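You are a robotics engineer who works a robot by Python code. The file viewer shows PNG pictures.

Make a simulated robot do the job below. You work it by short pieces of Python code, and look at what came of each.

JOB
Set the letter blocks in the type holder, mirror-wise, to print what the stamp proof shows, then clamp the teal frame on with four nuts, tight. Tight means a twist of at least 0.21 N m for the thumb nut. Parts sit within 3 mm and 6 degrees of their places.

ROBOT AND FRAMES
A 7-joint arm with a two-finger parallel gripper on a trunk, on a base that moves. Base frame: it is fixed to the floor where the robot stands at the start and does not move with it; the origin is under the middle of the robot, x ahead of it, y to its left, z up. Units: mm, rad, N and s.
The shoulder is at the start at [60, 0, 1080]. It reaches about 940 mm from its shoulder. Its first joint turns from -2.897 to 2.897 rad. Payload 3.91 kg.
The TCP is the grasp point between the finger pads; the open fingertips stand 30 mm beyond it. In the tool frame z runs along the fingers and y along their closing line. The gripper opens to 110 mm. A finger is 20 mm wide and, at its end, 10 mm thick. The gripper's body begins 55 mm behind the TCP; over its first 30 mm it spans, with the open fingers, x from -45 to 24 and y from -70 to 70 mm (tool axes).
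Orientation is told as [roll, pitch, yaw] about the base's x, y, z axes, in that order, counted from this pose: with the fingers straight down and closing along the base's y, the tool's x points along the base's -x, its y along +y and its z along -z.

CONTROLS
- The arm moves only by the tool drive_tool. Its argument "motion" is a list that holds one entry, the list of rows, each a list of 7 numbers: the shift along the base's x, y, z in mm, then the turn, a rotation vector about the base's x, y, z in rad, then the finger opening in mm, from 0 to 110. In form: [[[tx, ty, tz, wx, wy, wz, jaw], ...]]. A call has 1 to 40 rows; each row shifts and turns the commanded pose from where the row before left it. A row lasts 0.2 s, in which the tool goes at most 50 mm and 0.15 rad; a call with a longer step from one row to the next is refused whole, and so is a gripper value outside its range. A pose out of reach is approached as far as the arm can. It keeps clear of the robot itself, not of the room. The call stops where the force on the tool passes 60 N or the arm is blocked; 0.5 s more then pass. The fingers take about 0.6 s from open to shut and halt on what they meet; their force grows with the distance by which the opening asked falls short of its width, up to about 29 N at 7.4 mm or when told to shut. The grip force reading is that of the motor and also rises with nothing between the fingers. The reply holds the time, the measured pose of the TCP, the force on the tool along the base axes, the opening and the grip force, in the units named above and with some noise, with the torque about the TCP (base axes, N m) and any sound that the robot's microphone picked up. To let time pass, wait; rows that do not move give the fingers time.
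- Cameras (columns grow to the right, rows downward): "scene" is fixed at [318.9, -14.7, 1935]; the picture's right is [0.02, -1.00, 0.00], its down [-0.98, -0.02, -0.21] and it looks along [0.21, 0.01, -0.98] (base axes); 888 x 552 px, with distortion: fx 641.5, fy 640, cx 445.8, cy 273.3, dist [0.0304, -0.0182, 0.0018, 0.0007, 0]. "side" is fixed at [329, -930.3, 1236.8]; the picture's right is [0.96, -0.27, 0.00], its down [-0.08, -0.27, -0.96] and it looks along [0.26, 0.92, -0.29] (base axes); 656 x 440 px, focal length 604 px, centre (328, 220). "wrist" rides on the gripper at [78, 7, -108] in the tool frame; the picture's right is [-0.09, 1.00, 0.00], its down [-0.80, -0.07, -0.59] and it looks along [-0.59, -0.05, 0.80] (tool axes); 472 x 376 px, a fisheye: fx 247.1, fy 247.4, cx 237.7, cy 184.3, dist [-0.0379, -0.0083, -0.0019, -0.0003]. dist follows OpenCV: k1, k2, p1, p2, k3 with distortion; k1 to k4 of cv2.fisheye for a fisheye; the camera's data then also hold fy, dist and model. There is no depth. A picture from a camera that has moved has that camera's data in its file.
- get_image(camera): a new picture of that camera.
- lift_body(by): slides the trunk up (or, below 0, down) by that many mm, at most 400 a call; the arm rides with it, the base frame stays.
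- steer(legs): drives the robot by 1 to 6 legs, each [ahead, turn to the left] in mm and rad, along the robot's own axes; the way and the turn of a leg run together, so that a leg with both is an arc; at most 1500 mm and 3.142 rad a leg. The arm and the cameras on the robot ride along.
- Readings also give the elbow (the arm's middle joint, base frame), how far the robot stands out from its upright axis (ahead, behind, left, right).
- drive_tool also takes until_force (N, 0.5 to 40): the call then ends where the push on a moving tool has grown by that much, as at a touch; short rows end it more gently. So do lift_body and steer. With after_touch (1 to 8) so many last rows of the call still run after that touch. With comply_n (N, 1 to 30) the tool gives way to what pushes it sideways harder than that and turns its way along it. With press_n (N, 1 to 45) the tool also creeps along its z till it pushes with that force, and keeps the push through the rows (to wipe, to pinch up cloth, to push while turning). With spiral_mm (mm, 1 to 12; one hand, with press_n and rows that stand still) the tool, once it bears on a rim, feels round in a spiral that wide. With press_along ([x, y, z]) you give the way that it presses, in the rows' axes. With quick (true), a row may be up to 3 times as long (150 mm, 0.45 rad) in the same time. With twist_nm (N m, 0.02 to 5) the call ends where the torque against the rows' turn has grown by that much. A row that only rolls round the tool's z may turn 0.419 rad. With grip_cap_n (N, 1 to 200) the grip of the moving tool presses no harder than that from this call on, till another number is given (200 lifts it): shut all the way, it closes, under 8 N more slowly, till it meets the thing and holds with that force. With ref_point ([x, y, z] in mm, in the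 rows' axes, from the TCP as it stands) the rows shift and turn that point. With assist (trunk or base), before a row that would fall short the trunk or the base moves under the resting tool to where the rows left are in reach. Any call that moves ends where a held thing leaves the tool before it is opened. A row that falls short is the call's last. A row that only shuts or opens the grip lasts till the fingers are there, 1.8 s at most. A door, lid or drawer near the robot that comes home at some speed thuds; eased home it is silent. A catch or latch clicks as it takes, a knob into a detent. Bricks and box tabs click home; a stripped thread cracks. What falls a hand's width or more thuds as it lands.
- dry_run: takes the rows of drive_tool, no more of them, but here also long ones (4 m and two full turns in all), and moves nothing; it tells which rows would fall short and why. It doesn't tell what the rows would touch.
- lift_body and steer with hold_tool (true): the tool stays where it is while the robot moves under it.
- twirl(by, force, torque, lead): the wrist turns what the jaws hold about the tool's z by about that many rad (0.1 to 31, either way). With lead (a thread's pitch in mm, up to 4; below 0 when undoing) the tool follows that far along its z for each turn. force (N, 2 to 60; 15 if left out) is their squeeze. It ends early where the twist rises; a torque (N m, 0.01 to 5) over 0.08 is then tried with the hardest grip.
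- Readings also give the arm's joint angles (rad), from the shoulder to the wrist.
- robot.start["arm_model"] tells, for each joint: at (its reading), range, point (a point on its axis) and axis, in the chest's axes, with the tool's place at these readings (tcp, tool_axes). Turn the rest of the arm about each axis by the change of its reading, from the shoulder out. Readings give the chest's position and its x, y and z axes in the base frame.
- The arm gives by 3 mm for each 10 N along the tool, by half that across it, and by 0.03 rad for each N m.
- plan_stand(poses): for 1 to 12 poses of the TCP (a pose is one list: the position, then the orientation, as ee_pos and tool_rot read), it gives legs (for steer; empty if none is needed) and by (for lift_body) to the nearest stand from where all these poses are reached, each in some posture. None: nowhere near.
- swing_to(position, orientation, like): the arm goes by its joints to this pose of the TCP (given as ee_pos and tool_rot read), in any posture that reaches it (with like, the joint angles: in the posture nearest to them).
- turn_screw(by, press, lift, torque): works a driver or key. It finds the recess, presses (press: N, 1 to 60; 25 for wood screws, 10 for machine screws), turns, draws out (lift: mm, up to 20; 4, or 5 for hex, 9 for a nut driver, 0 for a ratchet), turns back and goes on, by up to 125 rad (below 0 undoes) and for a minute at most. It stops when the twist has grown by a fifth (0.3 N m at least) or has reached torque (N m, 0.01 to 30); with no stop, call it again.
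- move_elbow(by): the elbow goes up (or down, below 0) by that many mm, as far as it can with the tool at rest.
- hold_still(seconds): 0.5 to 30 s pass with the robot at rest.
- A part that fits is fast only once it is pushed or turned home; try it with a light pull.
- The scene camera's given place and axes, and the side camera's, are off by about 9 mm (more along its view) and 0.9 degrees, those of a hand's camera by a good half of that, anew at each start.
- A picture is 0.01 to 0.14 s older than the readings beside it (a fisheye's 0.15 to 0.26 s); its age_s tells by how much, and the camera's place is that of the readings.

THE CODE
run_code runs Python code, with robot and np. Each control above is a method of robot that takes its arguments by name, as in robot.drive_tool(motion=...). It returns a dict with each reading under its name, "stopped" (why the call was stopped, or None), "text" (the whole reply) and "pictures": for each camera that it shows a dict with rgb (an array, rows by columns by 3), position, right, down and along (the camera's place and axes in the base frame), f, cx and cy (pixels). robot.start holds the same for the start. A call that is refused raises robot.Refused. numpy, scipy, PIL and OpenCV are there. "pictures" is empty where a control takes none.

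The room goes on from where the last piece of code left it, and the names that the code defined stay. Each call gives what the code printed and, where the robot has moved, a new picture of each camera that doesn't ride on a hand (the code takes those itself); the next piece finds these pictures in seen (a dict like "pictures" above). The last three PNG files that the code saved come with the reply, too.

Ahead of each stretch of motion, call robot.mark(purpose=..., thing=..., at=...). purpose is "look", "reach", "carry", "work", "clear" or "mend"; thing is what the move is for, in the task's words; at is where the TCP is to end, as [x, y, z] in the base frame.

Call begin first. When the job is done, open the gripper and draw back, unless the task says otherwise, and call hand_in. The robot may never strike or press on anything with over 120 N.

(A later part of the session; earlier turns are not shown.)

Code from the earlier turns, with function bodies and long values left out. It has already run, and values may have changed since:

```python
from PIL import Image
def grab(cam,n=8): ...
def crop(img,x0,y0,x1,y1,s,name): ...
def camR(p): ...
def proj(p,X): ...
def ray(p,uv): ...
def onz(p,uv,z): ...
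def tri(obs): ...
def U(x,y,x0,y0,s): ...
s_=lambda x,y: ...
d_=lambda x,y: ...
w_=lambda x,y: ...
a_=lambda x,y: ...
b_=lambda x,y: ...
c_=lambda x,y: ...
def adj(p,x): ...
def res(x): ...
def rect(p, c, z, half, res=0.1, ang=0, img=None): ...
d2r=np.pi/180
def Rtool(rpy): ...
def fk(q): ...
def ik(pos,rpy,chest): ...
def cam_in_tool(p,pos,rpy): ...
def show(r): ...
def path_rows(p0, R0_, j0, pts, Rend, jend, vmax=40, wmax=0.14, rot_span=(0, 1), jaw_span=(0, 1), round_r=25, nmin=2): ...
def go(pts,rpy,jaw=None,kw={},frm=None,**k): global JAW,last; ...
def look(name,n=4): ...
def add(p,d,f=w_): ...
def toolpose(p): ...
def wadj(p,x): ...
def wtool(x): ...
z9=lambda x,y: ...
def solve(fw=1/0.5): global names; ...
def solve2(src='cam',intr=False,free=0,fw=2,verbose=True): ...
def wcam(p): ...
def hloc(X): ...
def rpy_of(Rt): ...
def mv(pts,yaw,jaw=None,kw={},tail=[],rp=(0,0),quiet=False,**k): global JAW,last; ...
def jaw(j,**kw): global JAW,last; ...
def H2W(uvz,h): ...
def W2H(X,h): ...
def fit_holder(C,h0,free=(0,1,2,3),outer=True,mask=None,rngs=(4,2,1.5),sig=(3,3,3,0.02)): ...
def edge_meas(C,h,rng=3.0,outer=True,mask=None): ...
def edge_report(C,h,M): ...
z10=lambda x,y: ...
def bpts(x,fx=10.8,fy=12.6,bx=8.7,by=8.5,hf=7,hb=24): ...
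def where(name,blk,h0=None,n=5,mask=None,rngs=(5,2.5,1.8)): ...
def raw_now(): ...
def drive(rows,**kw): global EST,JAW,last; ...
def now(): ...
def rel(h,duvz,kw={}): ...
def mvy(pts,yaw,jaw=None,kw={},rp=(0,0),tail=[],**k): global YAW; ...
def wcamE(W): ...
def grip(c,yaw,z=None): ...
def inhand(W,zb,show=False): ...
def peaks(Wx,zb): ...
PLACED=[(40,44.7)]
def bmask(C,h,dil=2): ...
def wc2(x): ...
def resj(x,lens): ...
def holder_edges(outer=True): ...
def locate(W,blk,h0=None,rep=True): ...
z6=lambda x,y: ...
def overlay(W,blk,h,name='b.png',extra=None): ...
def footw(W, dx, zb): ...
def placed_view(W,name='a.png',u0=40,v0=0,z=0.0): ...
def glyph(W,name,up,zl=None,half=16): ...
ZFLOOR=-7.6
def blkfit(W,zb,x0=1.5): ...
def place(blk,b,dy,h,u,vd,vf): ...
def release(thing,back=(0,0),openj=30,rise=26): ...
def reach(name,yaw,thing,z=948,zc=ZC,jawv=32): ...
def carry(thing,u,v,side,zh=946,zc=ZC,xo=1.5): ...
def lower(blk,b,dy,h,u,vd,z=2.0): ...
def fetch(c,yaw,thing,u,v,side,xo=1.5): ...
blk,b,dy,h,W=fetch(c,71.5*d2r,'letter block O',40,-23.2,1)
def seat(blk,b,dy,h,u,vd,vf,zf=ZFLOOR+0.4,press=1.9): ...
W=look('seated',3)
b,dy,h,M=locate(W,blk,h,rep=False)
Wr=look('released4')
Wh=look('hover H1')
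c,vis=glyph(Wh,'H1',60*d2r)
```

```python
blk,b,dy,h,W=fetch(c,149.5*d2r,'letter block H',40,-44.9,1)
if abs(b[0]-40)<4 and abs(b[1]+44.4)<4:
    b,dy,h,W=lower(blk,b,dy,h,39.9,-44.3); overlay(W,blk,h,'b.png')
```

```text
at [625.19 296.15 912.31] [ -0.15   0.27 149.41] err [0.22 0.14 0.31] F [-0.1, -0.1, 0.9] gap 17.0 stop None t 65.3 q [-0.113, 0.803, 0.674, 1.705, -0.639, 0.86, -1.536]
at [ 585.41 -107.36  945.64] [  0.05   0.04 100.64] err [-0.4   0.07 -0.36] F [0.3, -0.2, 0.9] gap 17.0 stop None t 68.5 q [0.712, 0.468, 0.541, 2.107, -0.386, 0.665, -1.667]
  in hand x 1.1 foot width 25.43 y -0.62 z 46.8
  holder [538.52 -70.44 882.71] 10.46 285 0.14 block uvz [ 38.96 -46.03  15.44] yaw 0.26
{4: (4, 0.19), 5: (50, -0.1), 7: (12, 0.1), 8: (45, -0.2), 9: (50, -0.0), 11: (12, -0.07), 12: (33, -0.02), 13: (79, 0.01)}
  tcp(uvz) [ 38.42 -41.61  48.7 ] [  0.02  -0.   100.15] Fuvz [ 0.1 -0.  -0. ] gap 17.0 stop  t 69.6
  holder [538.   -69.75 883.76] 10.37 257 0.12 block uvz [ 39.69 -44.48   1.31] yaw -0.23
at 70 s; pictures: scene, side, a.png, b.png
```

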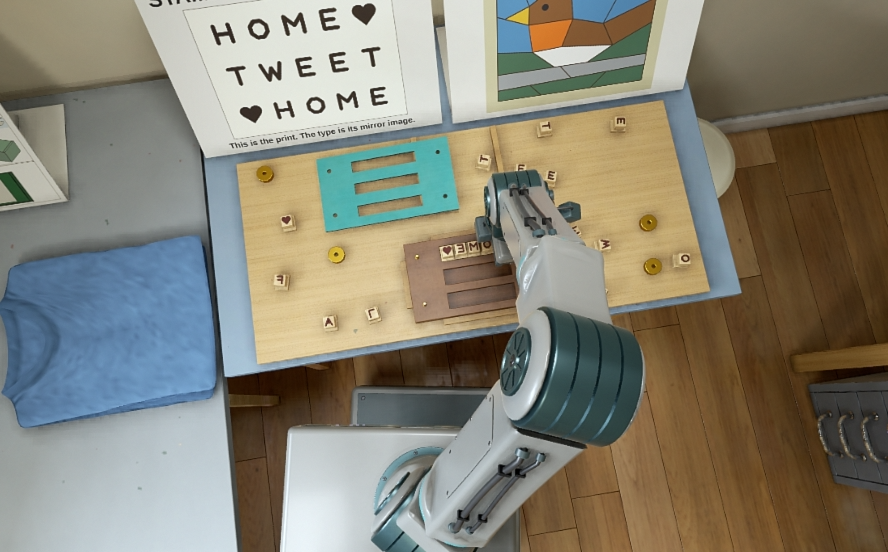

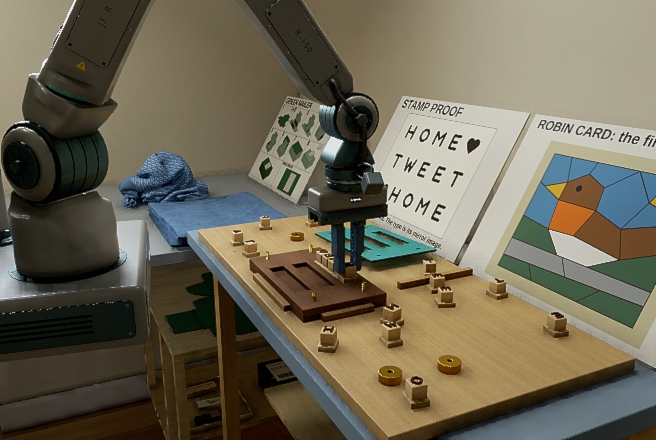

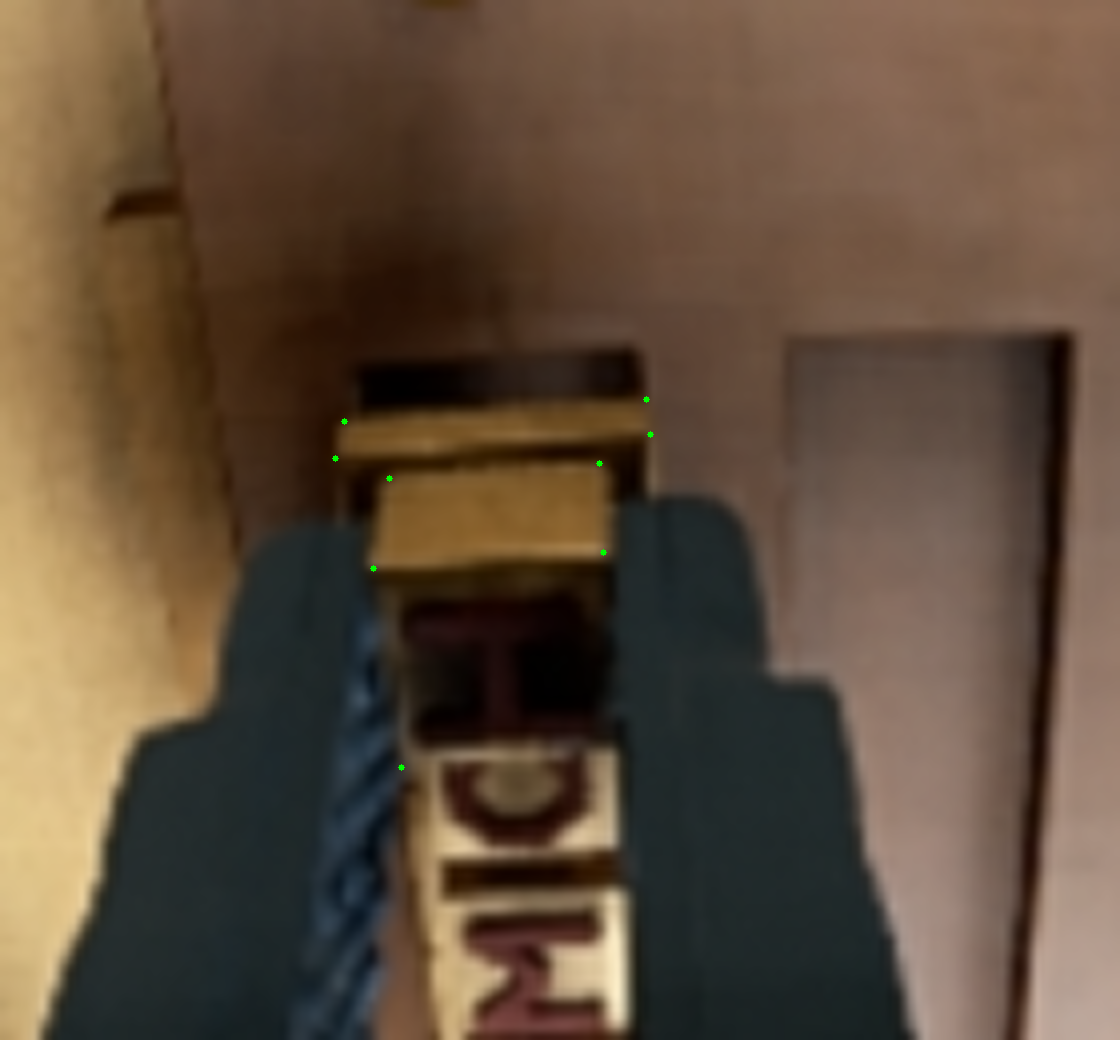

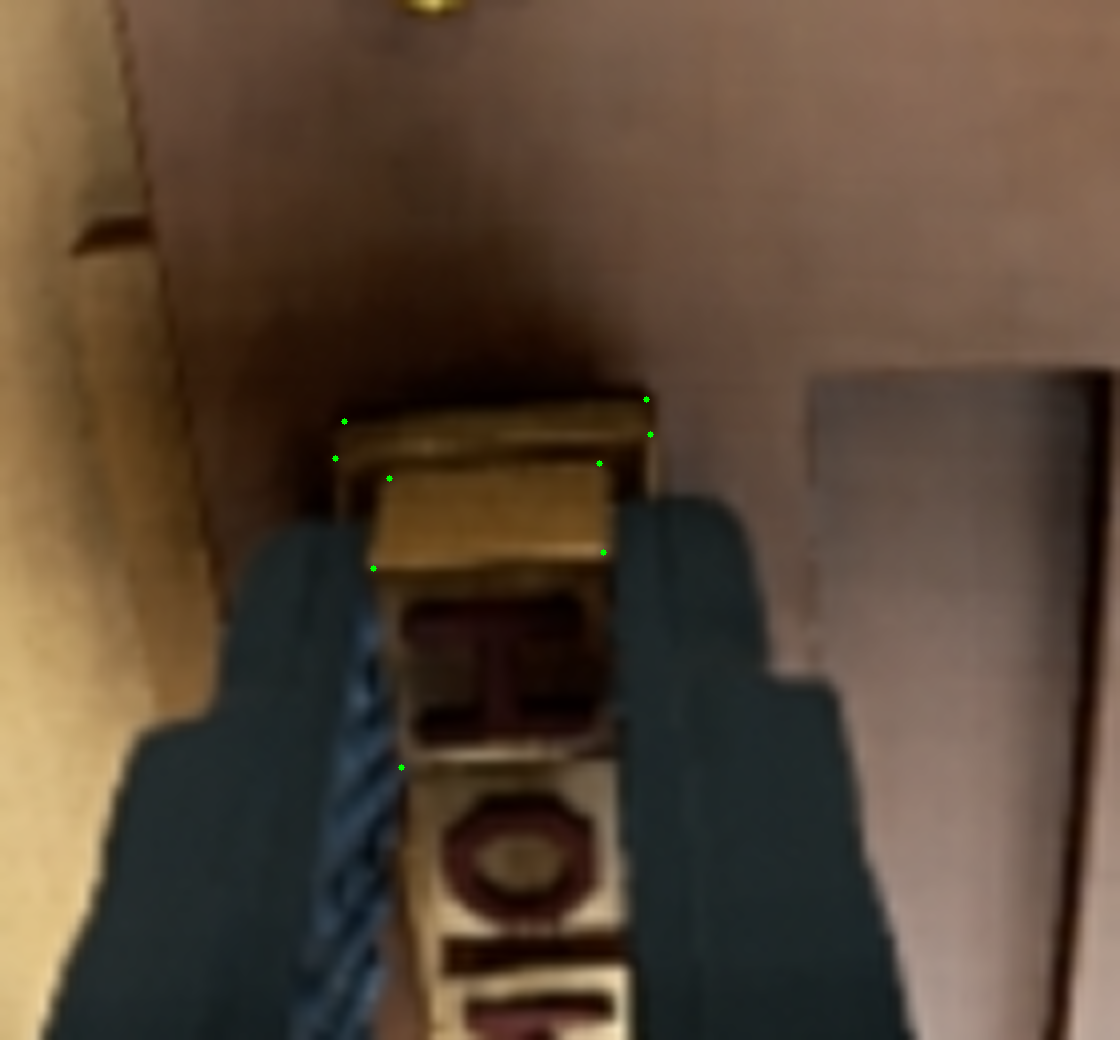

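```python
def seat(blk,b,dy,h,u,vd,vf,zf=ZFLOOR+1.3,press=1.7):
    d=np.array([u,vd,zf])-b; dz=d[2]+0.3
    d[:2]=np.where(abs(d[:2])<0.15,0,d[:2])
    rows=[[d[0],d[1],-0.3,-dy if abs(dy)>0.006 else 0]]+[[0,0,dz*f] for f in(.18,.32,.3,.2)]
    if abs(vf-vd)>0.05: ex=(vf-vd)+0.3*np.sign(vf-vd); rows+=[[0,ex*.6,0],[0,ex*.4,0]]
    rows+=[[0,0,-press*.6],[0,0,-press*.4],[0,0,0],[0,0,0],[0,0,0]]
    r=rel(h,rows,kw=dict(until_force=7))
    W=look('seated',4); b,dy,h,M=locate(W,blk,h,rep=False); return b,dy,h,W,r
b,dy,h,W,r=seat(blk,b,dy,h,39.8,-44.35,-44.35); overlay(W,blk,h)
```

```text
tcp(uvz) [ 39.55 -41.91  47.05] [  0.06  -0.08 100.17] Fuvz [ 0.8  0.2 -0.2] gap 17.0 stop stopped in row 5: the force on the tool  t 71.1
  holder [539.85 -69.77 883.33] 10.44 262 0.14 block uvz [ 39.83 -44.07   0.57] yaw -0.3
at 71 s; pictures: scene, side, b.png
```

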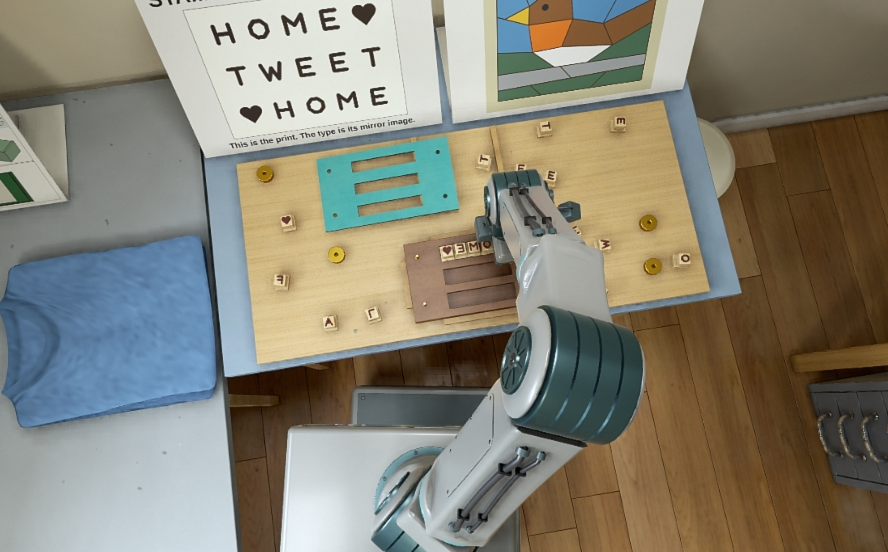

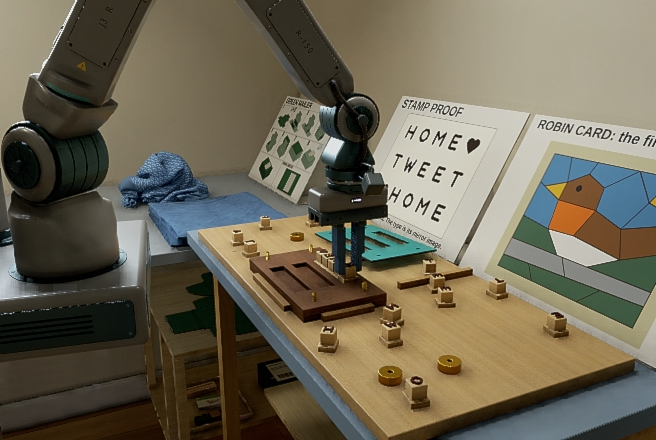

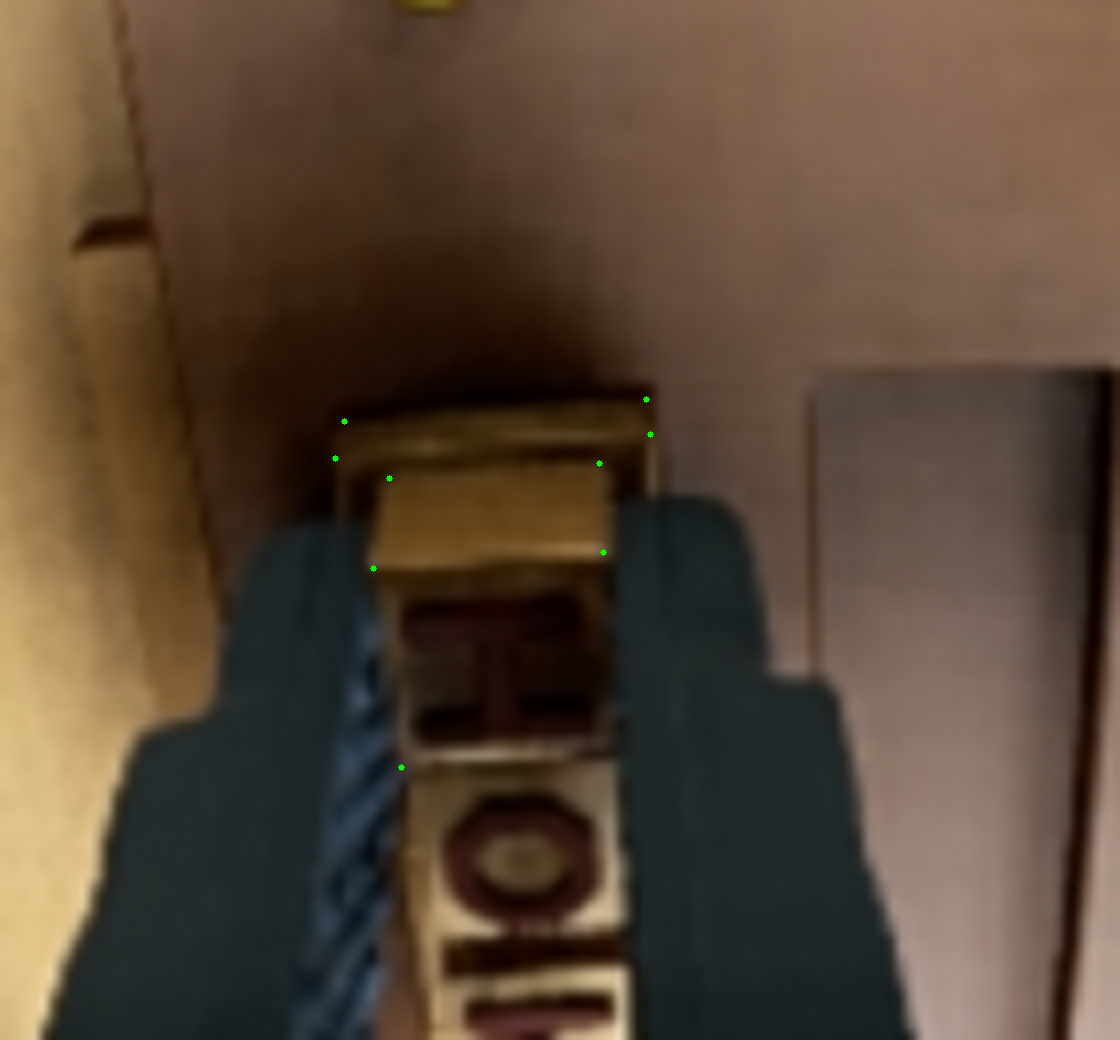

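```python
r=rel(h,[[0,-0.3,0.6],[0,-0.5,0],[0,0,-1.0],[0,0,-1.0],[0,0,-1.5],[0,0,-2],[0,0,-1.5],[0,0,-1.0],[0,0,-0.7],[0,0,0],[0,0,0]],kw=dict(until_force=4))
W=look('seated',4); b,dy,h,M=locate(W,blk,h,rep=False); overlay(W,blk,h); print(r['ft_torque'])
```

```text
tcp(uvz) [ 39.16 -42.33  40.41] [  0.03  -0.01 100.2 ] Fuvz [ 0.1 -1.  -0.3] gap 17.0 stop stopped in row 9: the force on the tool  t 73.4
  holder [538.97 -69.7  883.81] 10.44 244 0.14 block uvz [ 40.22 -45.11  -6.3 ] yaw -0.26
[0.0, 0.01, -0.04]
at 73 s; pictures: scene, side, b.png
```

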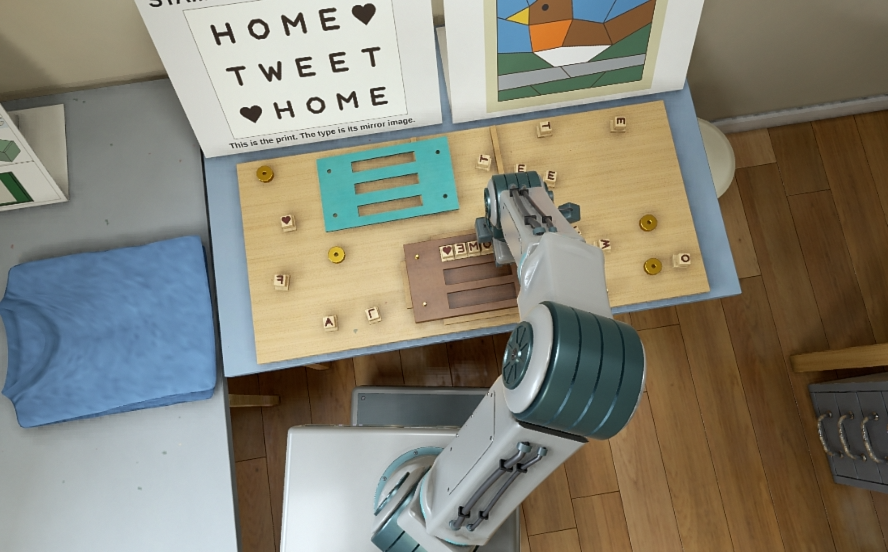

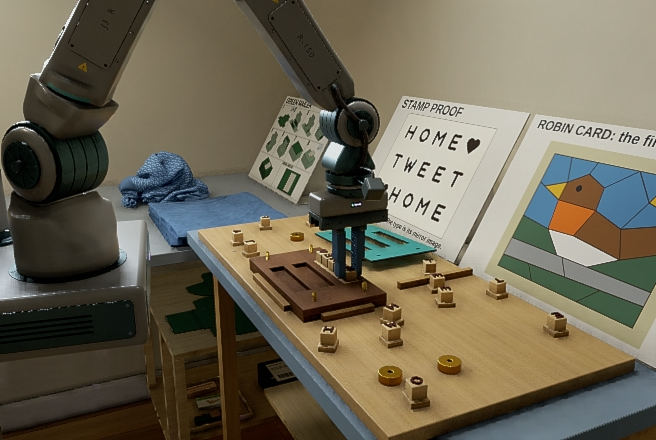

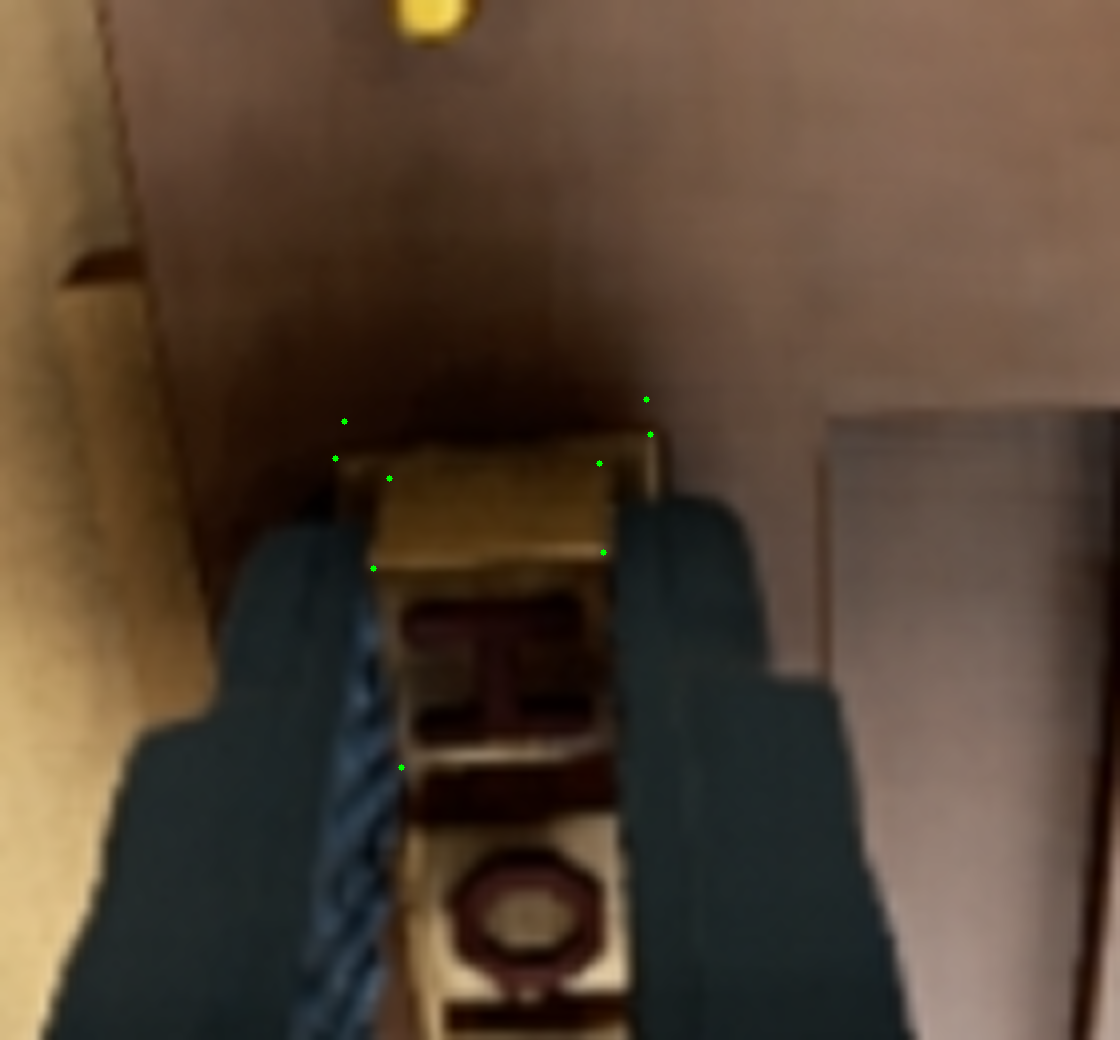

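```python
ZFLOOR=-7.2
PLACED.append((40,-44.8))
release('letter block H')
Wr=look('released5'); placed_view(Wr)
reach('T2',5*d2r,'letter block T')
Wh=look('hover T2'); c,vis=glyph(Wh,'T2',-85*d2r); Image.fromarray(vis).save('b.png'); crop(Wh['rgb'],0,0,472,260,3,'c.png')
```

```text
tcp(uvz) [ 39.34 -42.49  66.53] [  0.03   0.01 100.2 ] Fuvz [-0.  -0.2 -0.2] gap 29.9 stop  t 75.2
at [ 799.45 -186.23  947.55] [ 0.27 -0.02  5.17] err [ 0.02 -0.91 -0.45] F [-0.2, 0.1, 0.4] gap 31.9 stop None t 78.7 q [0.354, 0.908, 0.113, 1.157, -0.096, 1.084, -0.33]
  glyph T2 [ 798.5 -187.3] shift [-1. -2.] size 13.1 11.2
at 79 s; pictures: scene, side, a.png, b.png, c.png
```

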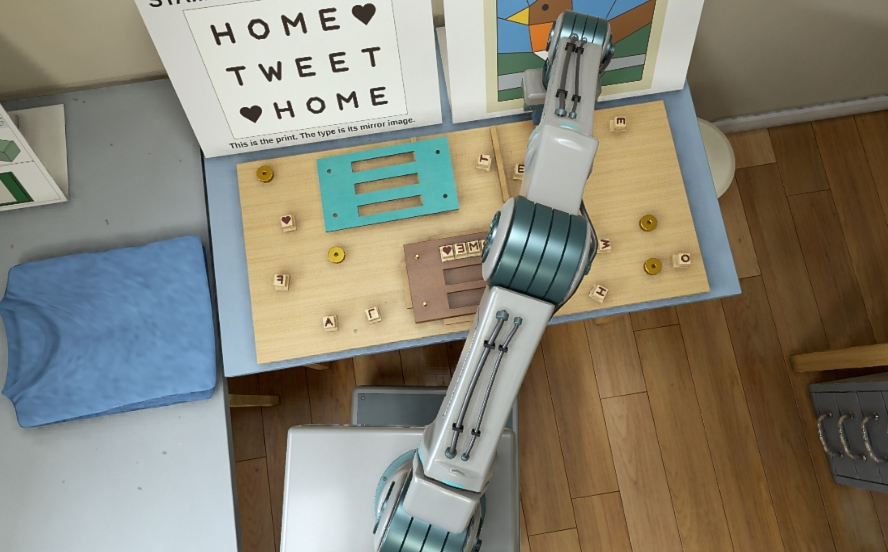

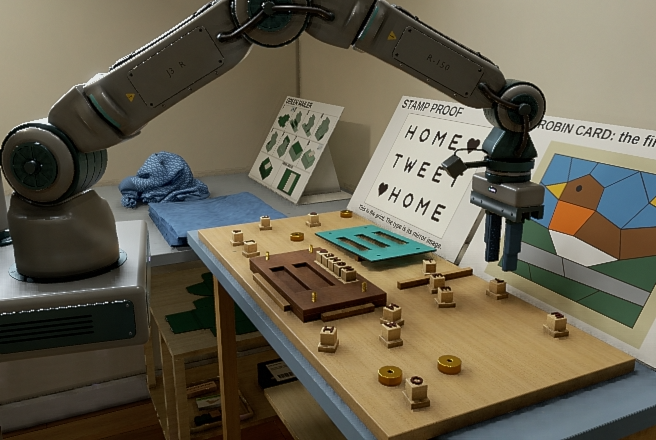

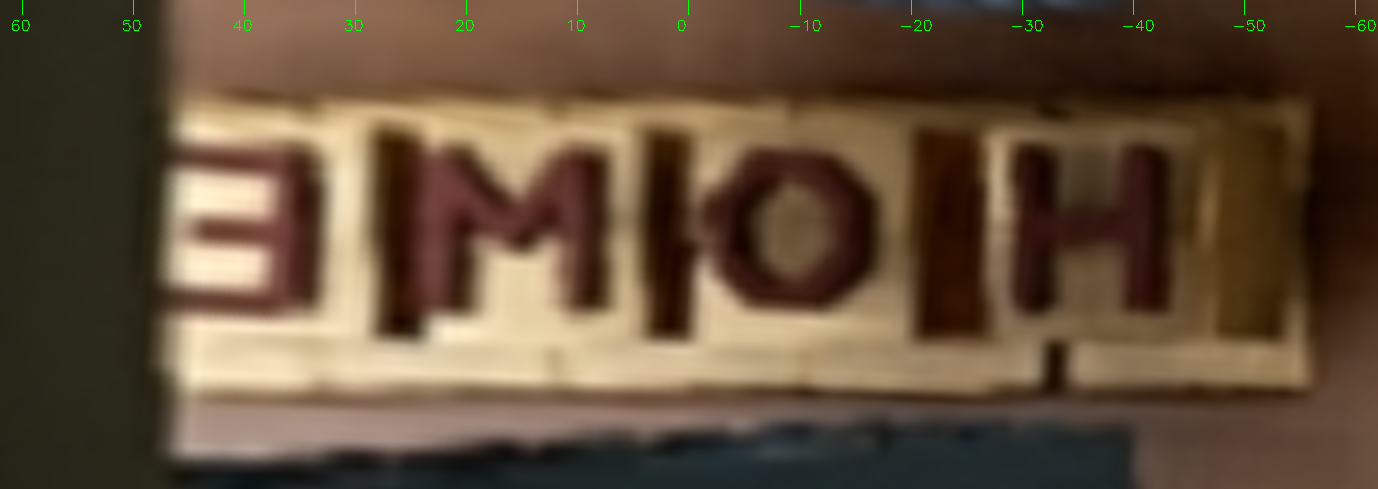

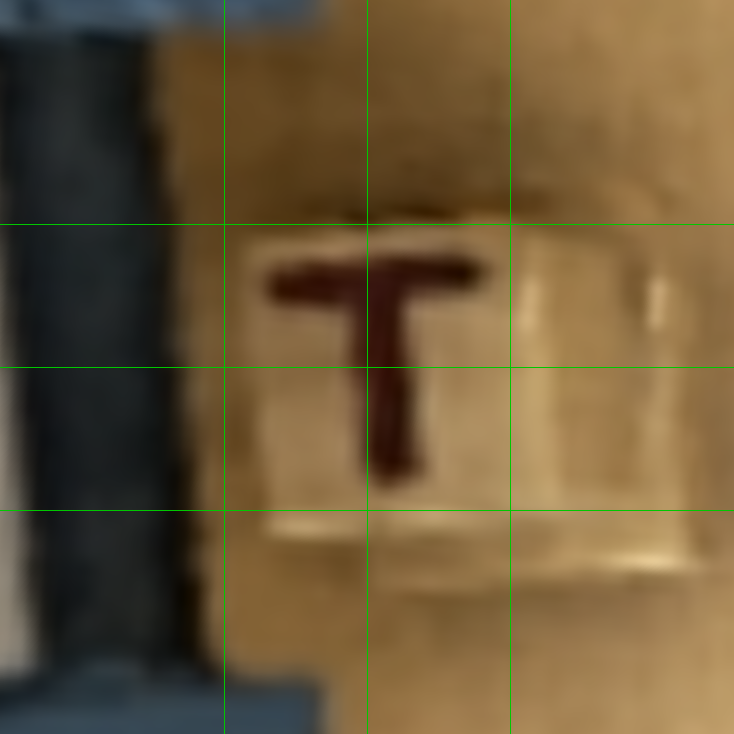

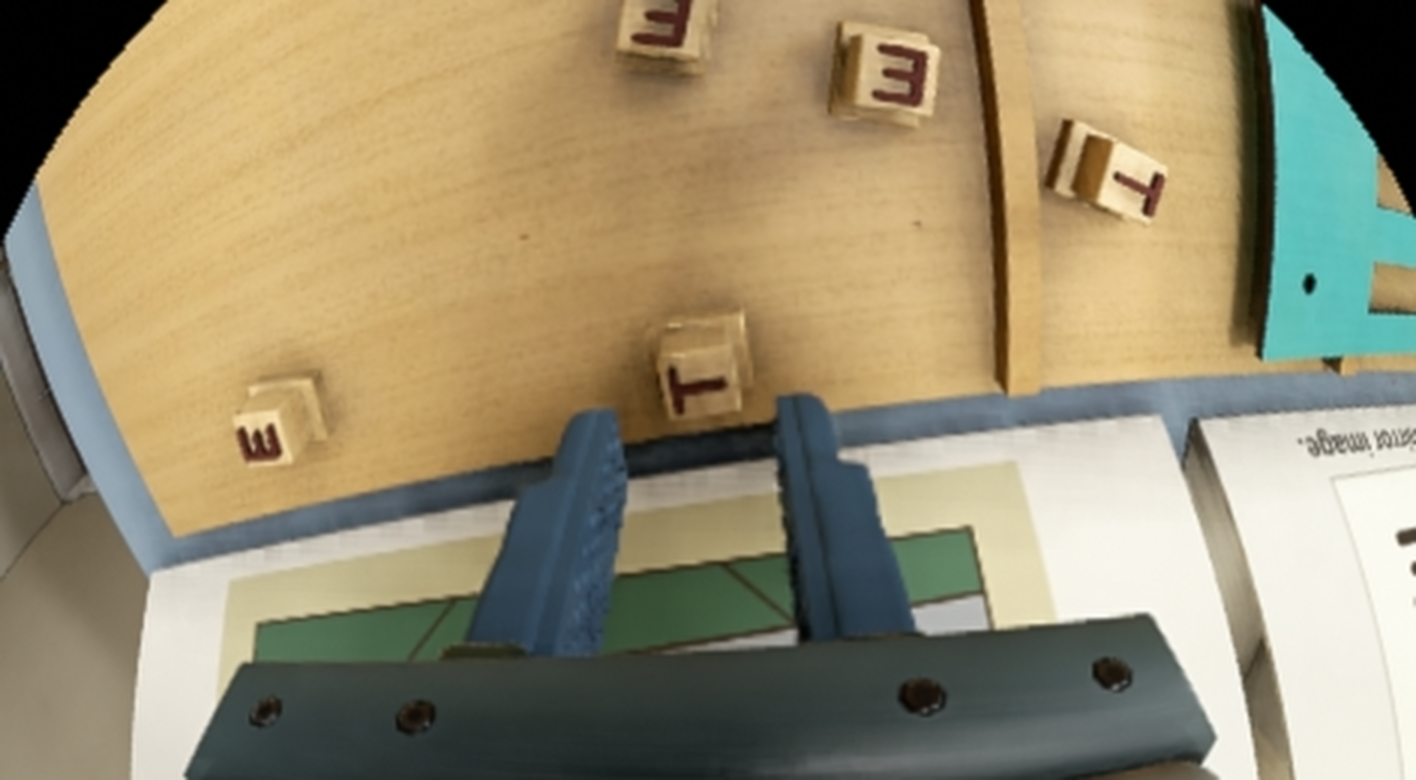

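```python
blk,b,dy,h,W=fetch(c,9*d2r,'letter block T',0,43.5,1)
if abs(b[0]-0)<4 and abs(b[1]-43.5)<4:
    b,dy,h,W=lower(blk,b,dy,h,0.2,43.7); overlay(W,blk,h,'b.png'); locate(W,blk,h)
```

```text
at [ 800.82 -187.15  912.08] [ 0.31 -0.06  8.85] err [-0.1  -0.23  0.08] F [-0.2, 1.4, -0.2] gap 16.8 stop None t 80.3 q [0.36, 0.956, 0.122, 1.168, -0.112, 1.025, -0.384]
at [530.03 -27.24 946.33] [ -0.09   0.05 100.48] err [-0.48  0.46  0.33] F [-0.5, -0.2, 0.2] gap 16.8 stop None t 84.0 q [0.565, 0.323, 0.548, 2.325, -0.321, 0.559, -1.522]
  in hand x 2.3 foot width 25.21 y -1.26 z 46.6
  holder [538.93 -70.01 884.13] 10.45 365 0.16 block uvz [-1.33 41.93 16.93] yaw 0.06
{4: (41, 0.01), 5: (40, -0.26), 8: (45, -0.2), 9: (51, -0.04), 10: (9, -0.11), 12: (89, -0.04), 13: (81, 0.05), 14: (9, 0.24)}
  tcp(uvz) [-0.87 47.3  48.14] [  0.     0.05 100.46] Fuvz [-0.2 -0.4  0.2] gap 16.8 stop  t 85.1
  holder [539.63 -70.57 883.59] 10.5 347 0.14 block uvz [ 0.21 43.57  1.68] yaw -0.03
  holder [539.63 -70.57 883.59] 10.5 347 0.14 block uvz [ 0.21 43.57  1.68] yaw -0.03
{4: (38, 0.05), 5: (36, -0.21), 8: (42, -0.34), 9: (50, -0.03), 10: (10, -0.04), 12: (88, -0.05), 13: (79, 0.04), 14: (4, 0.47)}
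at 85 s; pictures: scene, side, a.png, b.png
```

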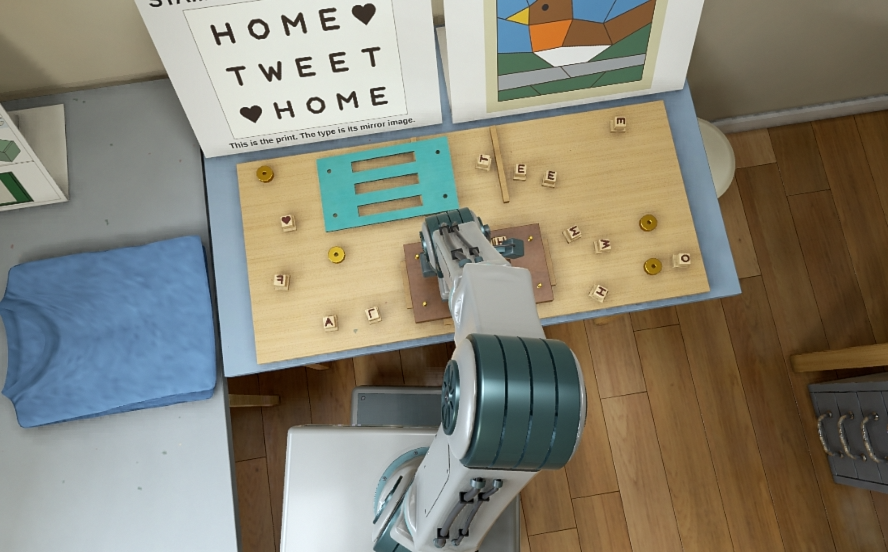

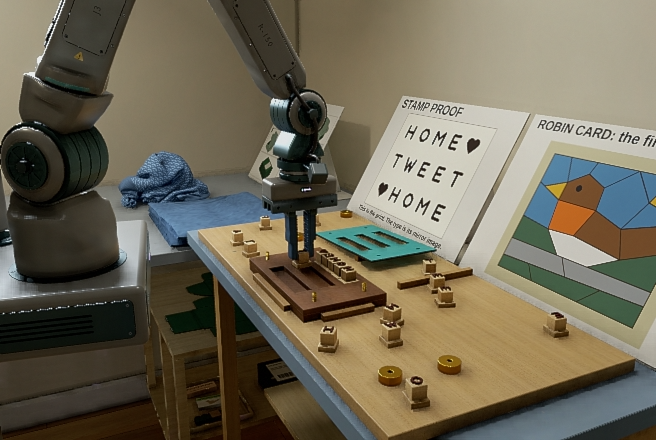

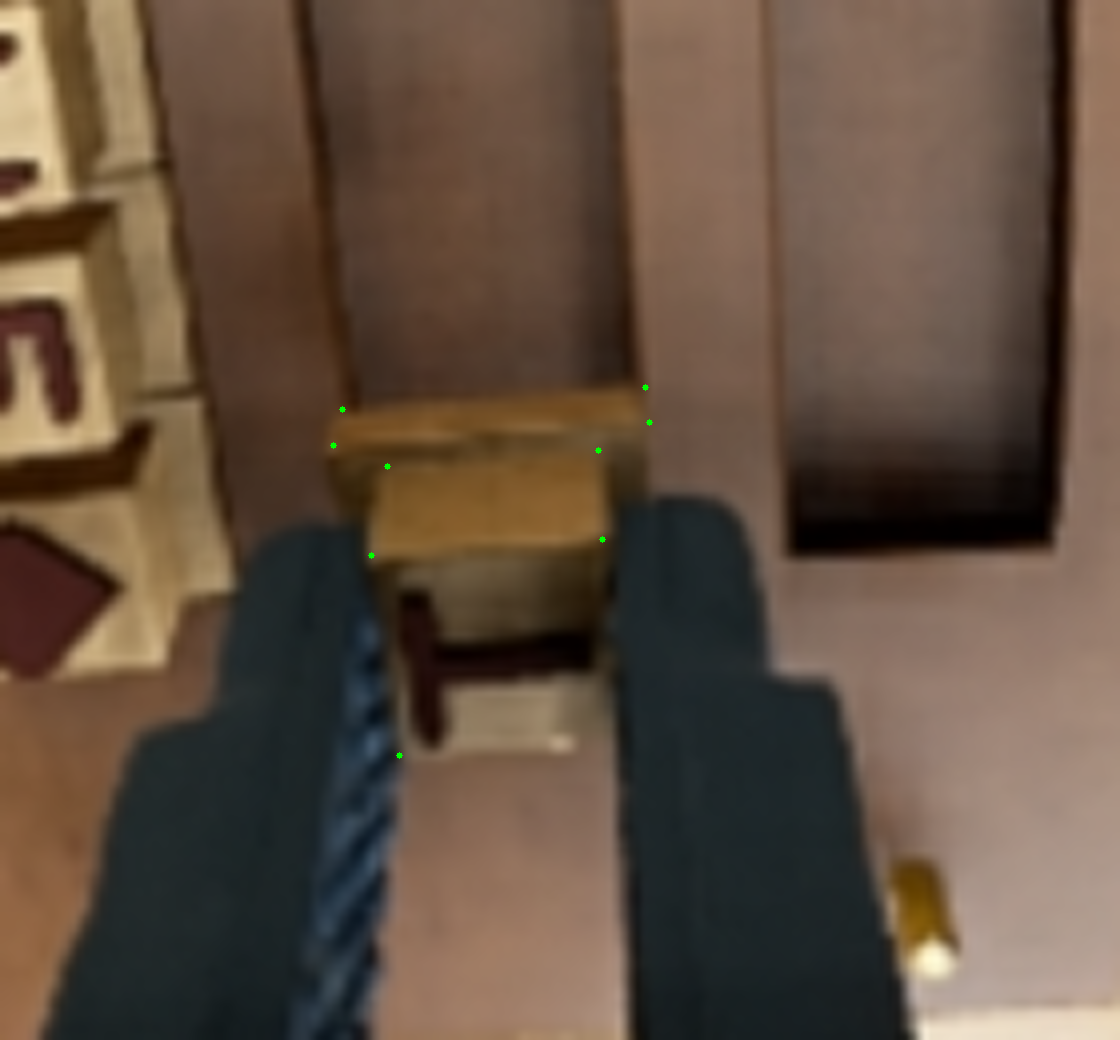

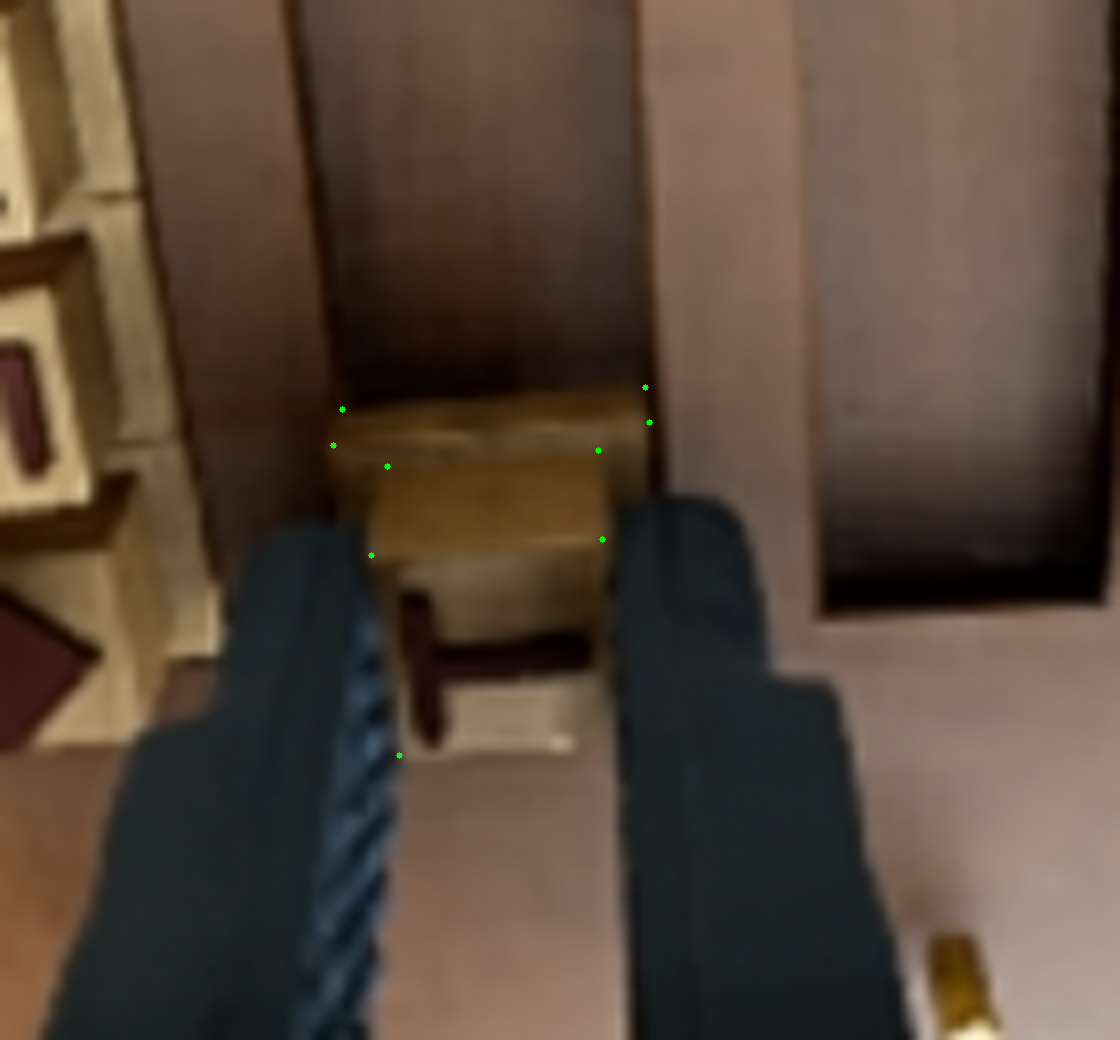

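```python
b,dy,h,W,r=seat(blk,b,dy,h,-0.02,43.6,45.0); overlay(W,blk,h)
```

```text
tcp(uvz) [-1.32 49.   38.8 ] [  0.02   0.19 100.41] Fuvz [-1.1 -1.6  5.3] gap 16.9 stop  t 87.7
  holder [538.19 -69.61 883.41] 10.55 337 0.17 block uvz [ 0.   44.46 -6.19] yaw -0.05
at 88 s; pictures: scene, side, b.png
```

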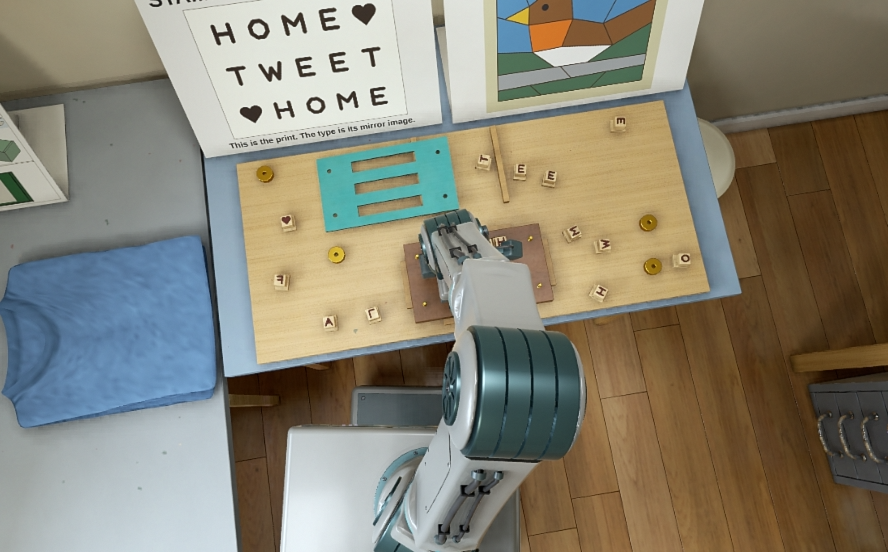

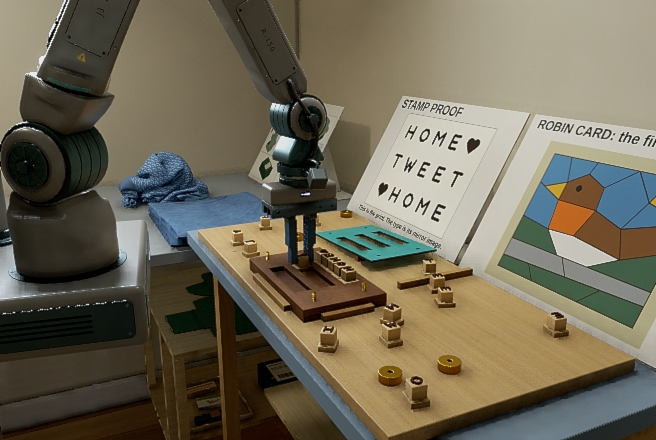

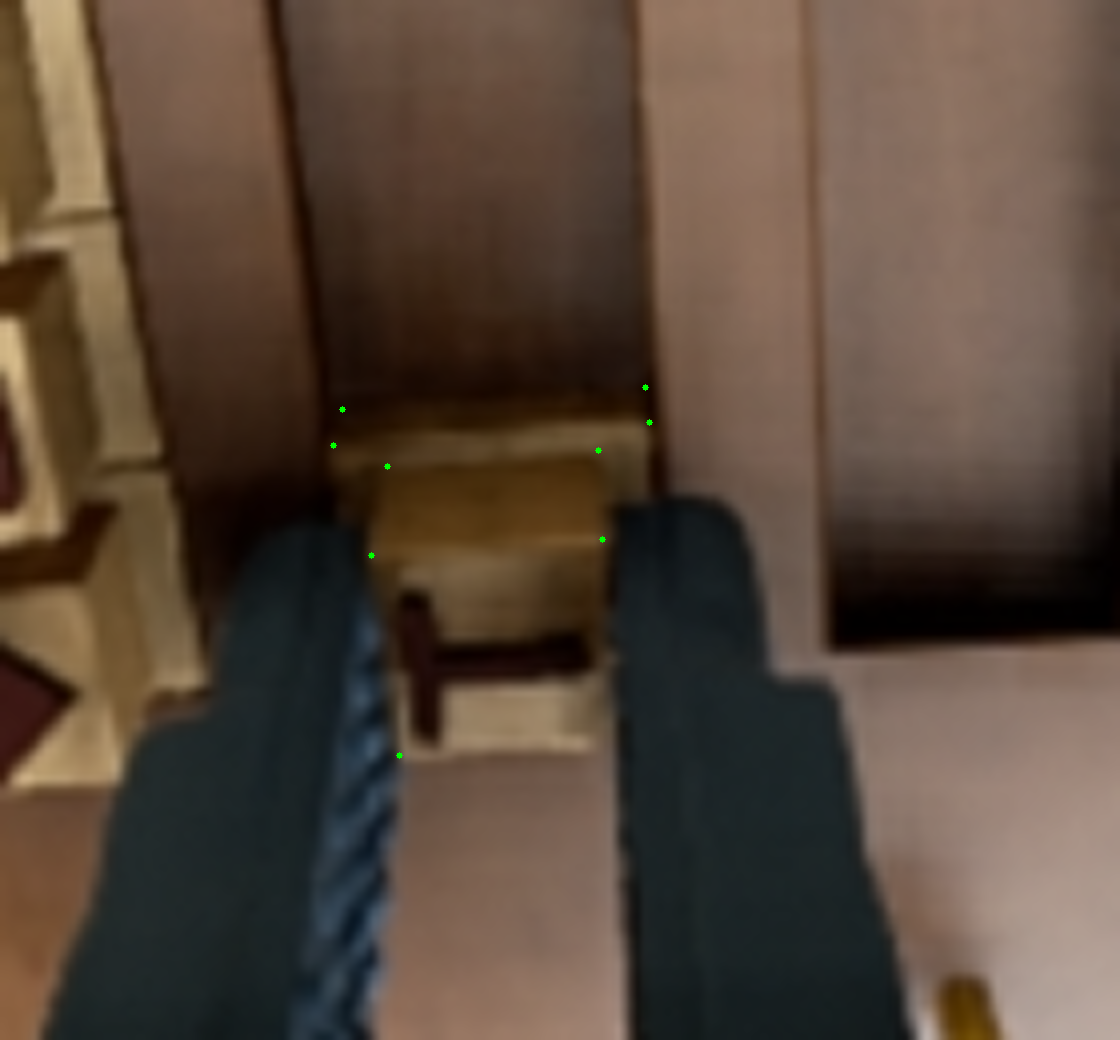

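```python
PLACED.append((0,44.8))
release('letter block T',back=(0,-0.2))
Wr=look('released6'); placed_view(Wr,u0=0)
reach('E2',87*d2r,'letter block E')
Wh=look('hover E2'); c,vis=glyph(Wh,'E2',177*d2r); Image.fromarray(vis).save('b.png'); crop(Wh['rgb'],0,0,472,260,3,'c.png')
```

```text
tcp(uvz) [-1.26 48.69 64.96] [  0.     0.17 100.49] Fuvz [-0.2  0.   0.3] gap 29.8 stop  t 89.3
at [ 721.09 -143.04  948.13] [-0.17  0.19 87.05] err [ 0.21 -0.49  0.13] F [0.0, -0.2, 0.6] gap 32.0 stop None t 91.5 q [0.555, 0.726, 0.435, 1.588, -0.367, 0.904, -1.508]
  glyph E2 [ 719.  -142.2] shift [-1.9  0.3] size 13.5 10.2
at 92 s; pictures: scene, side, a.png, b.png, c.png
```

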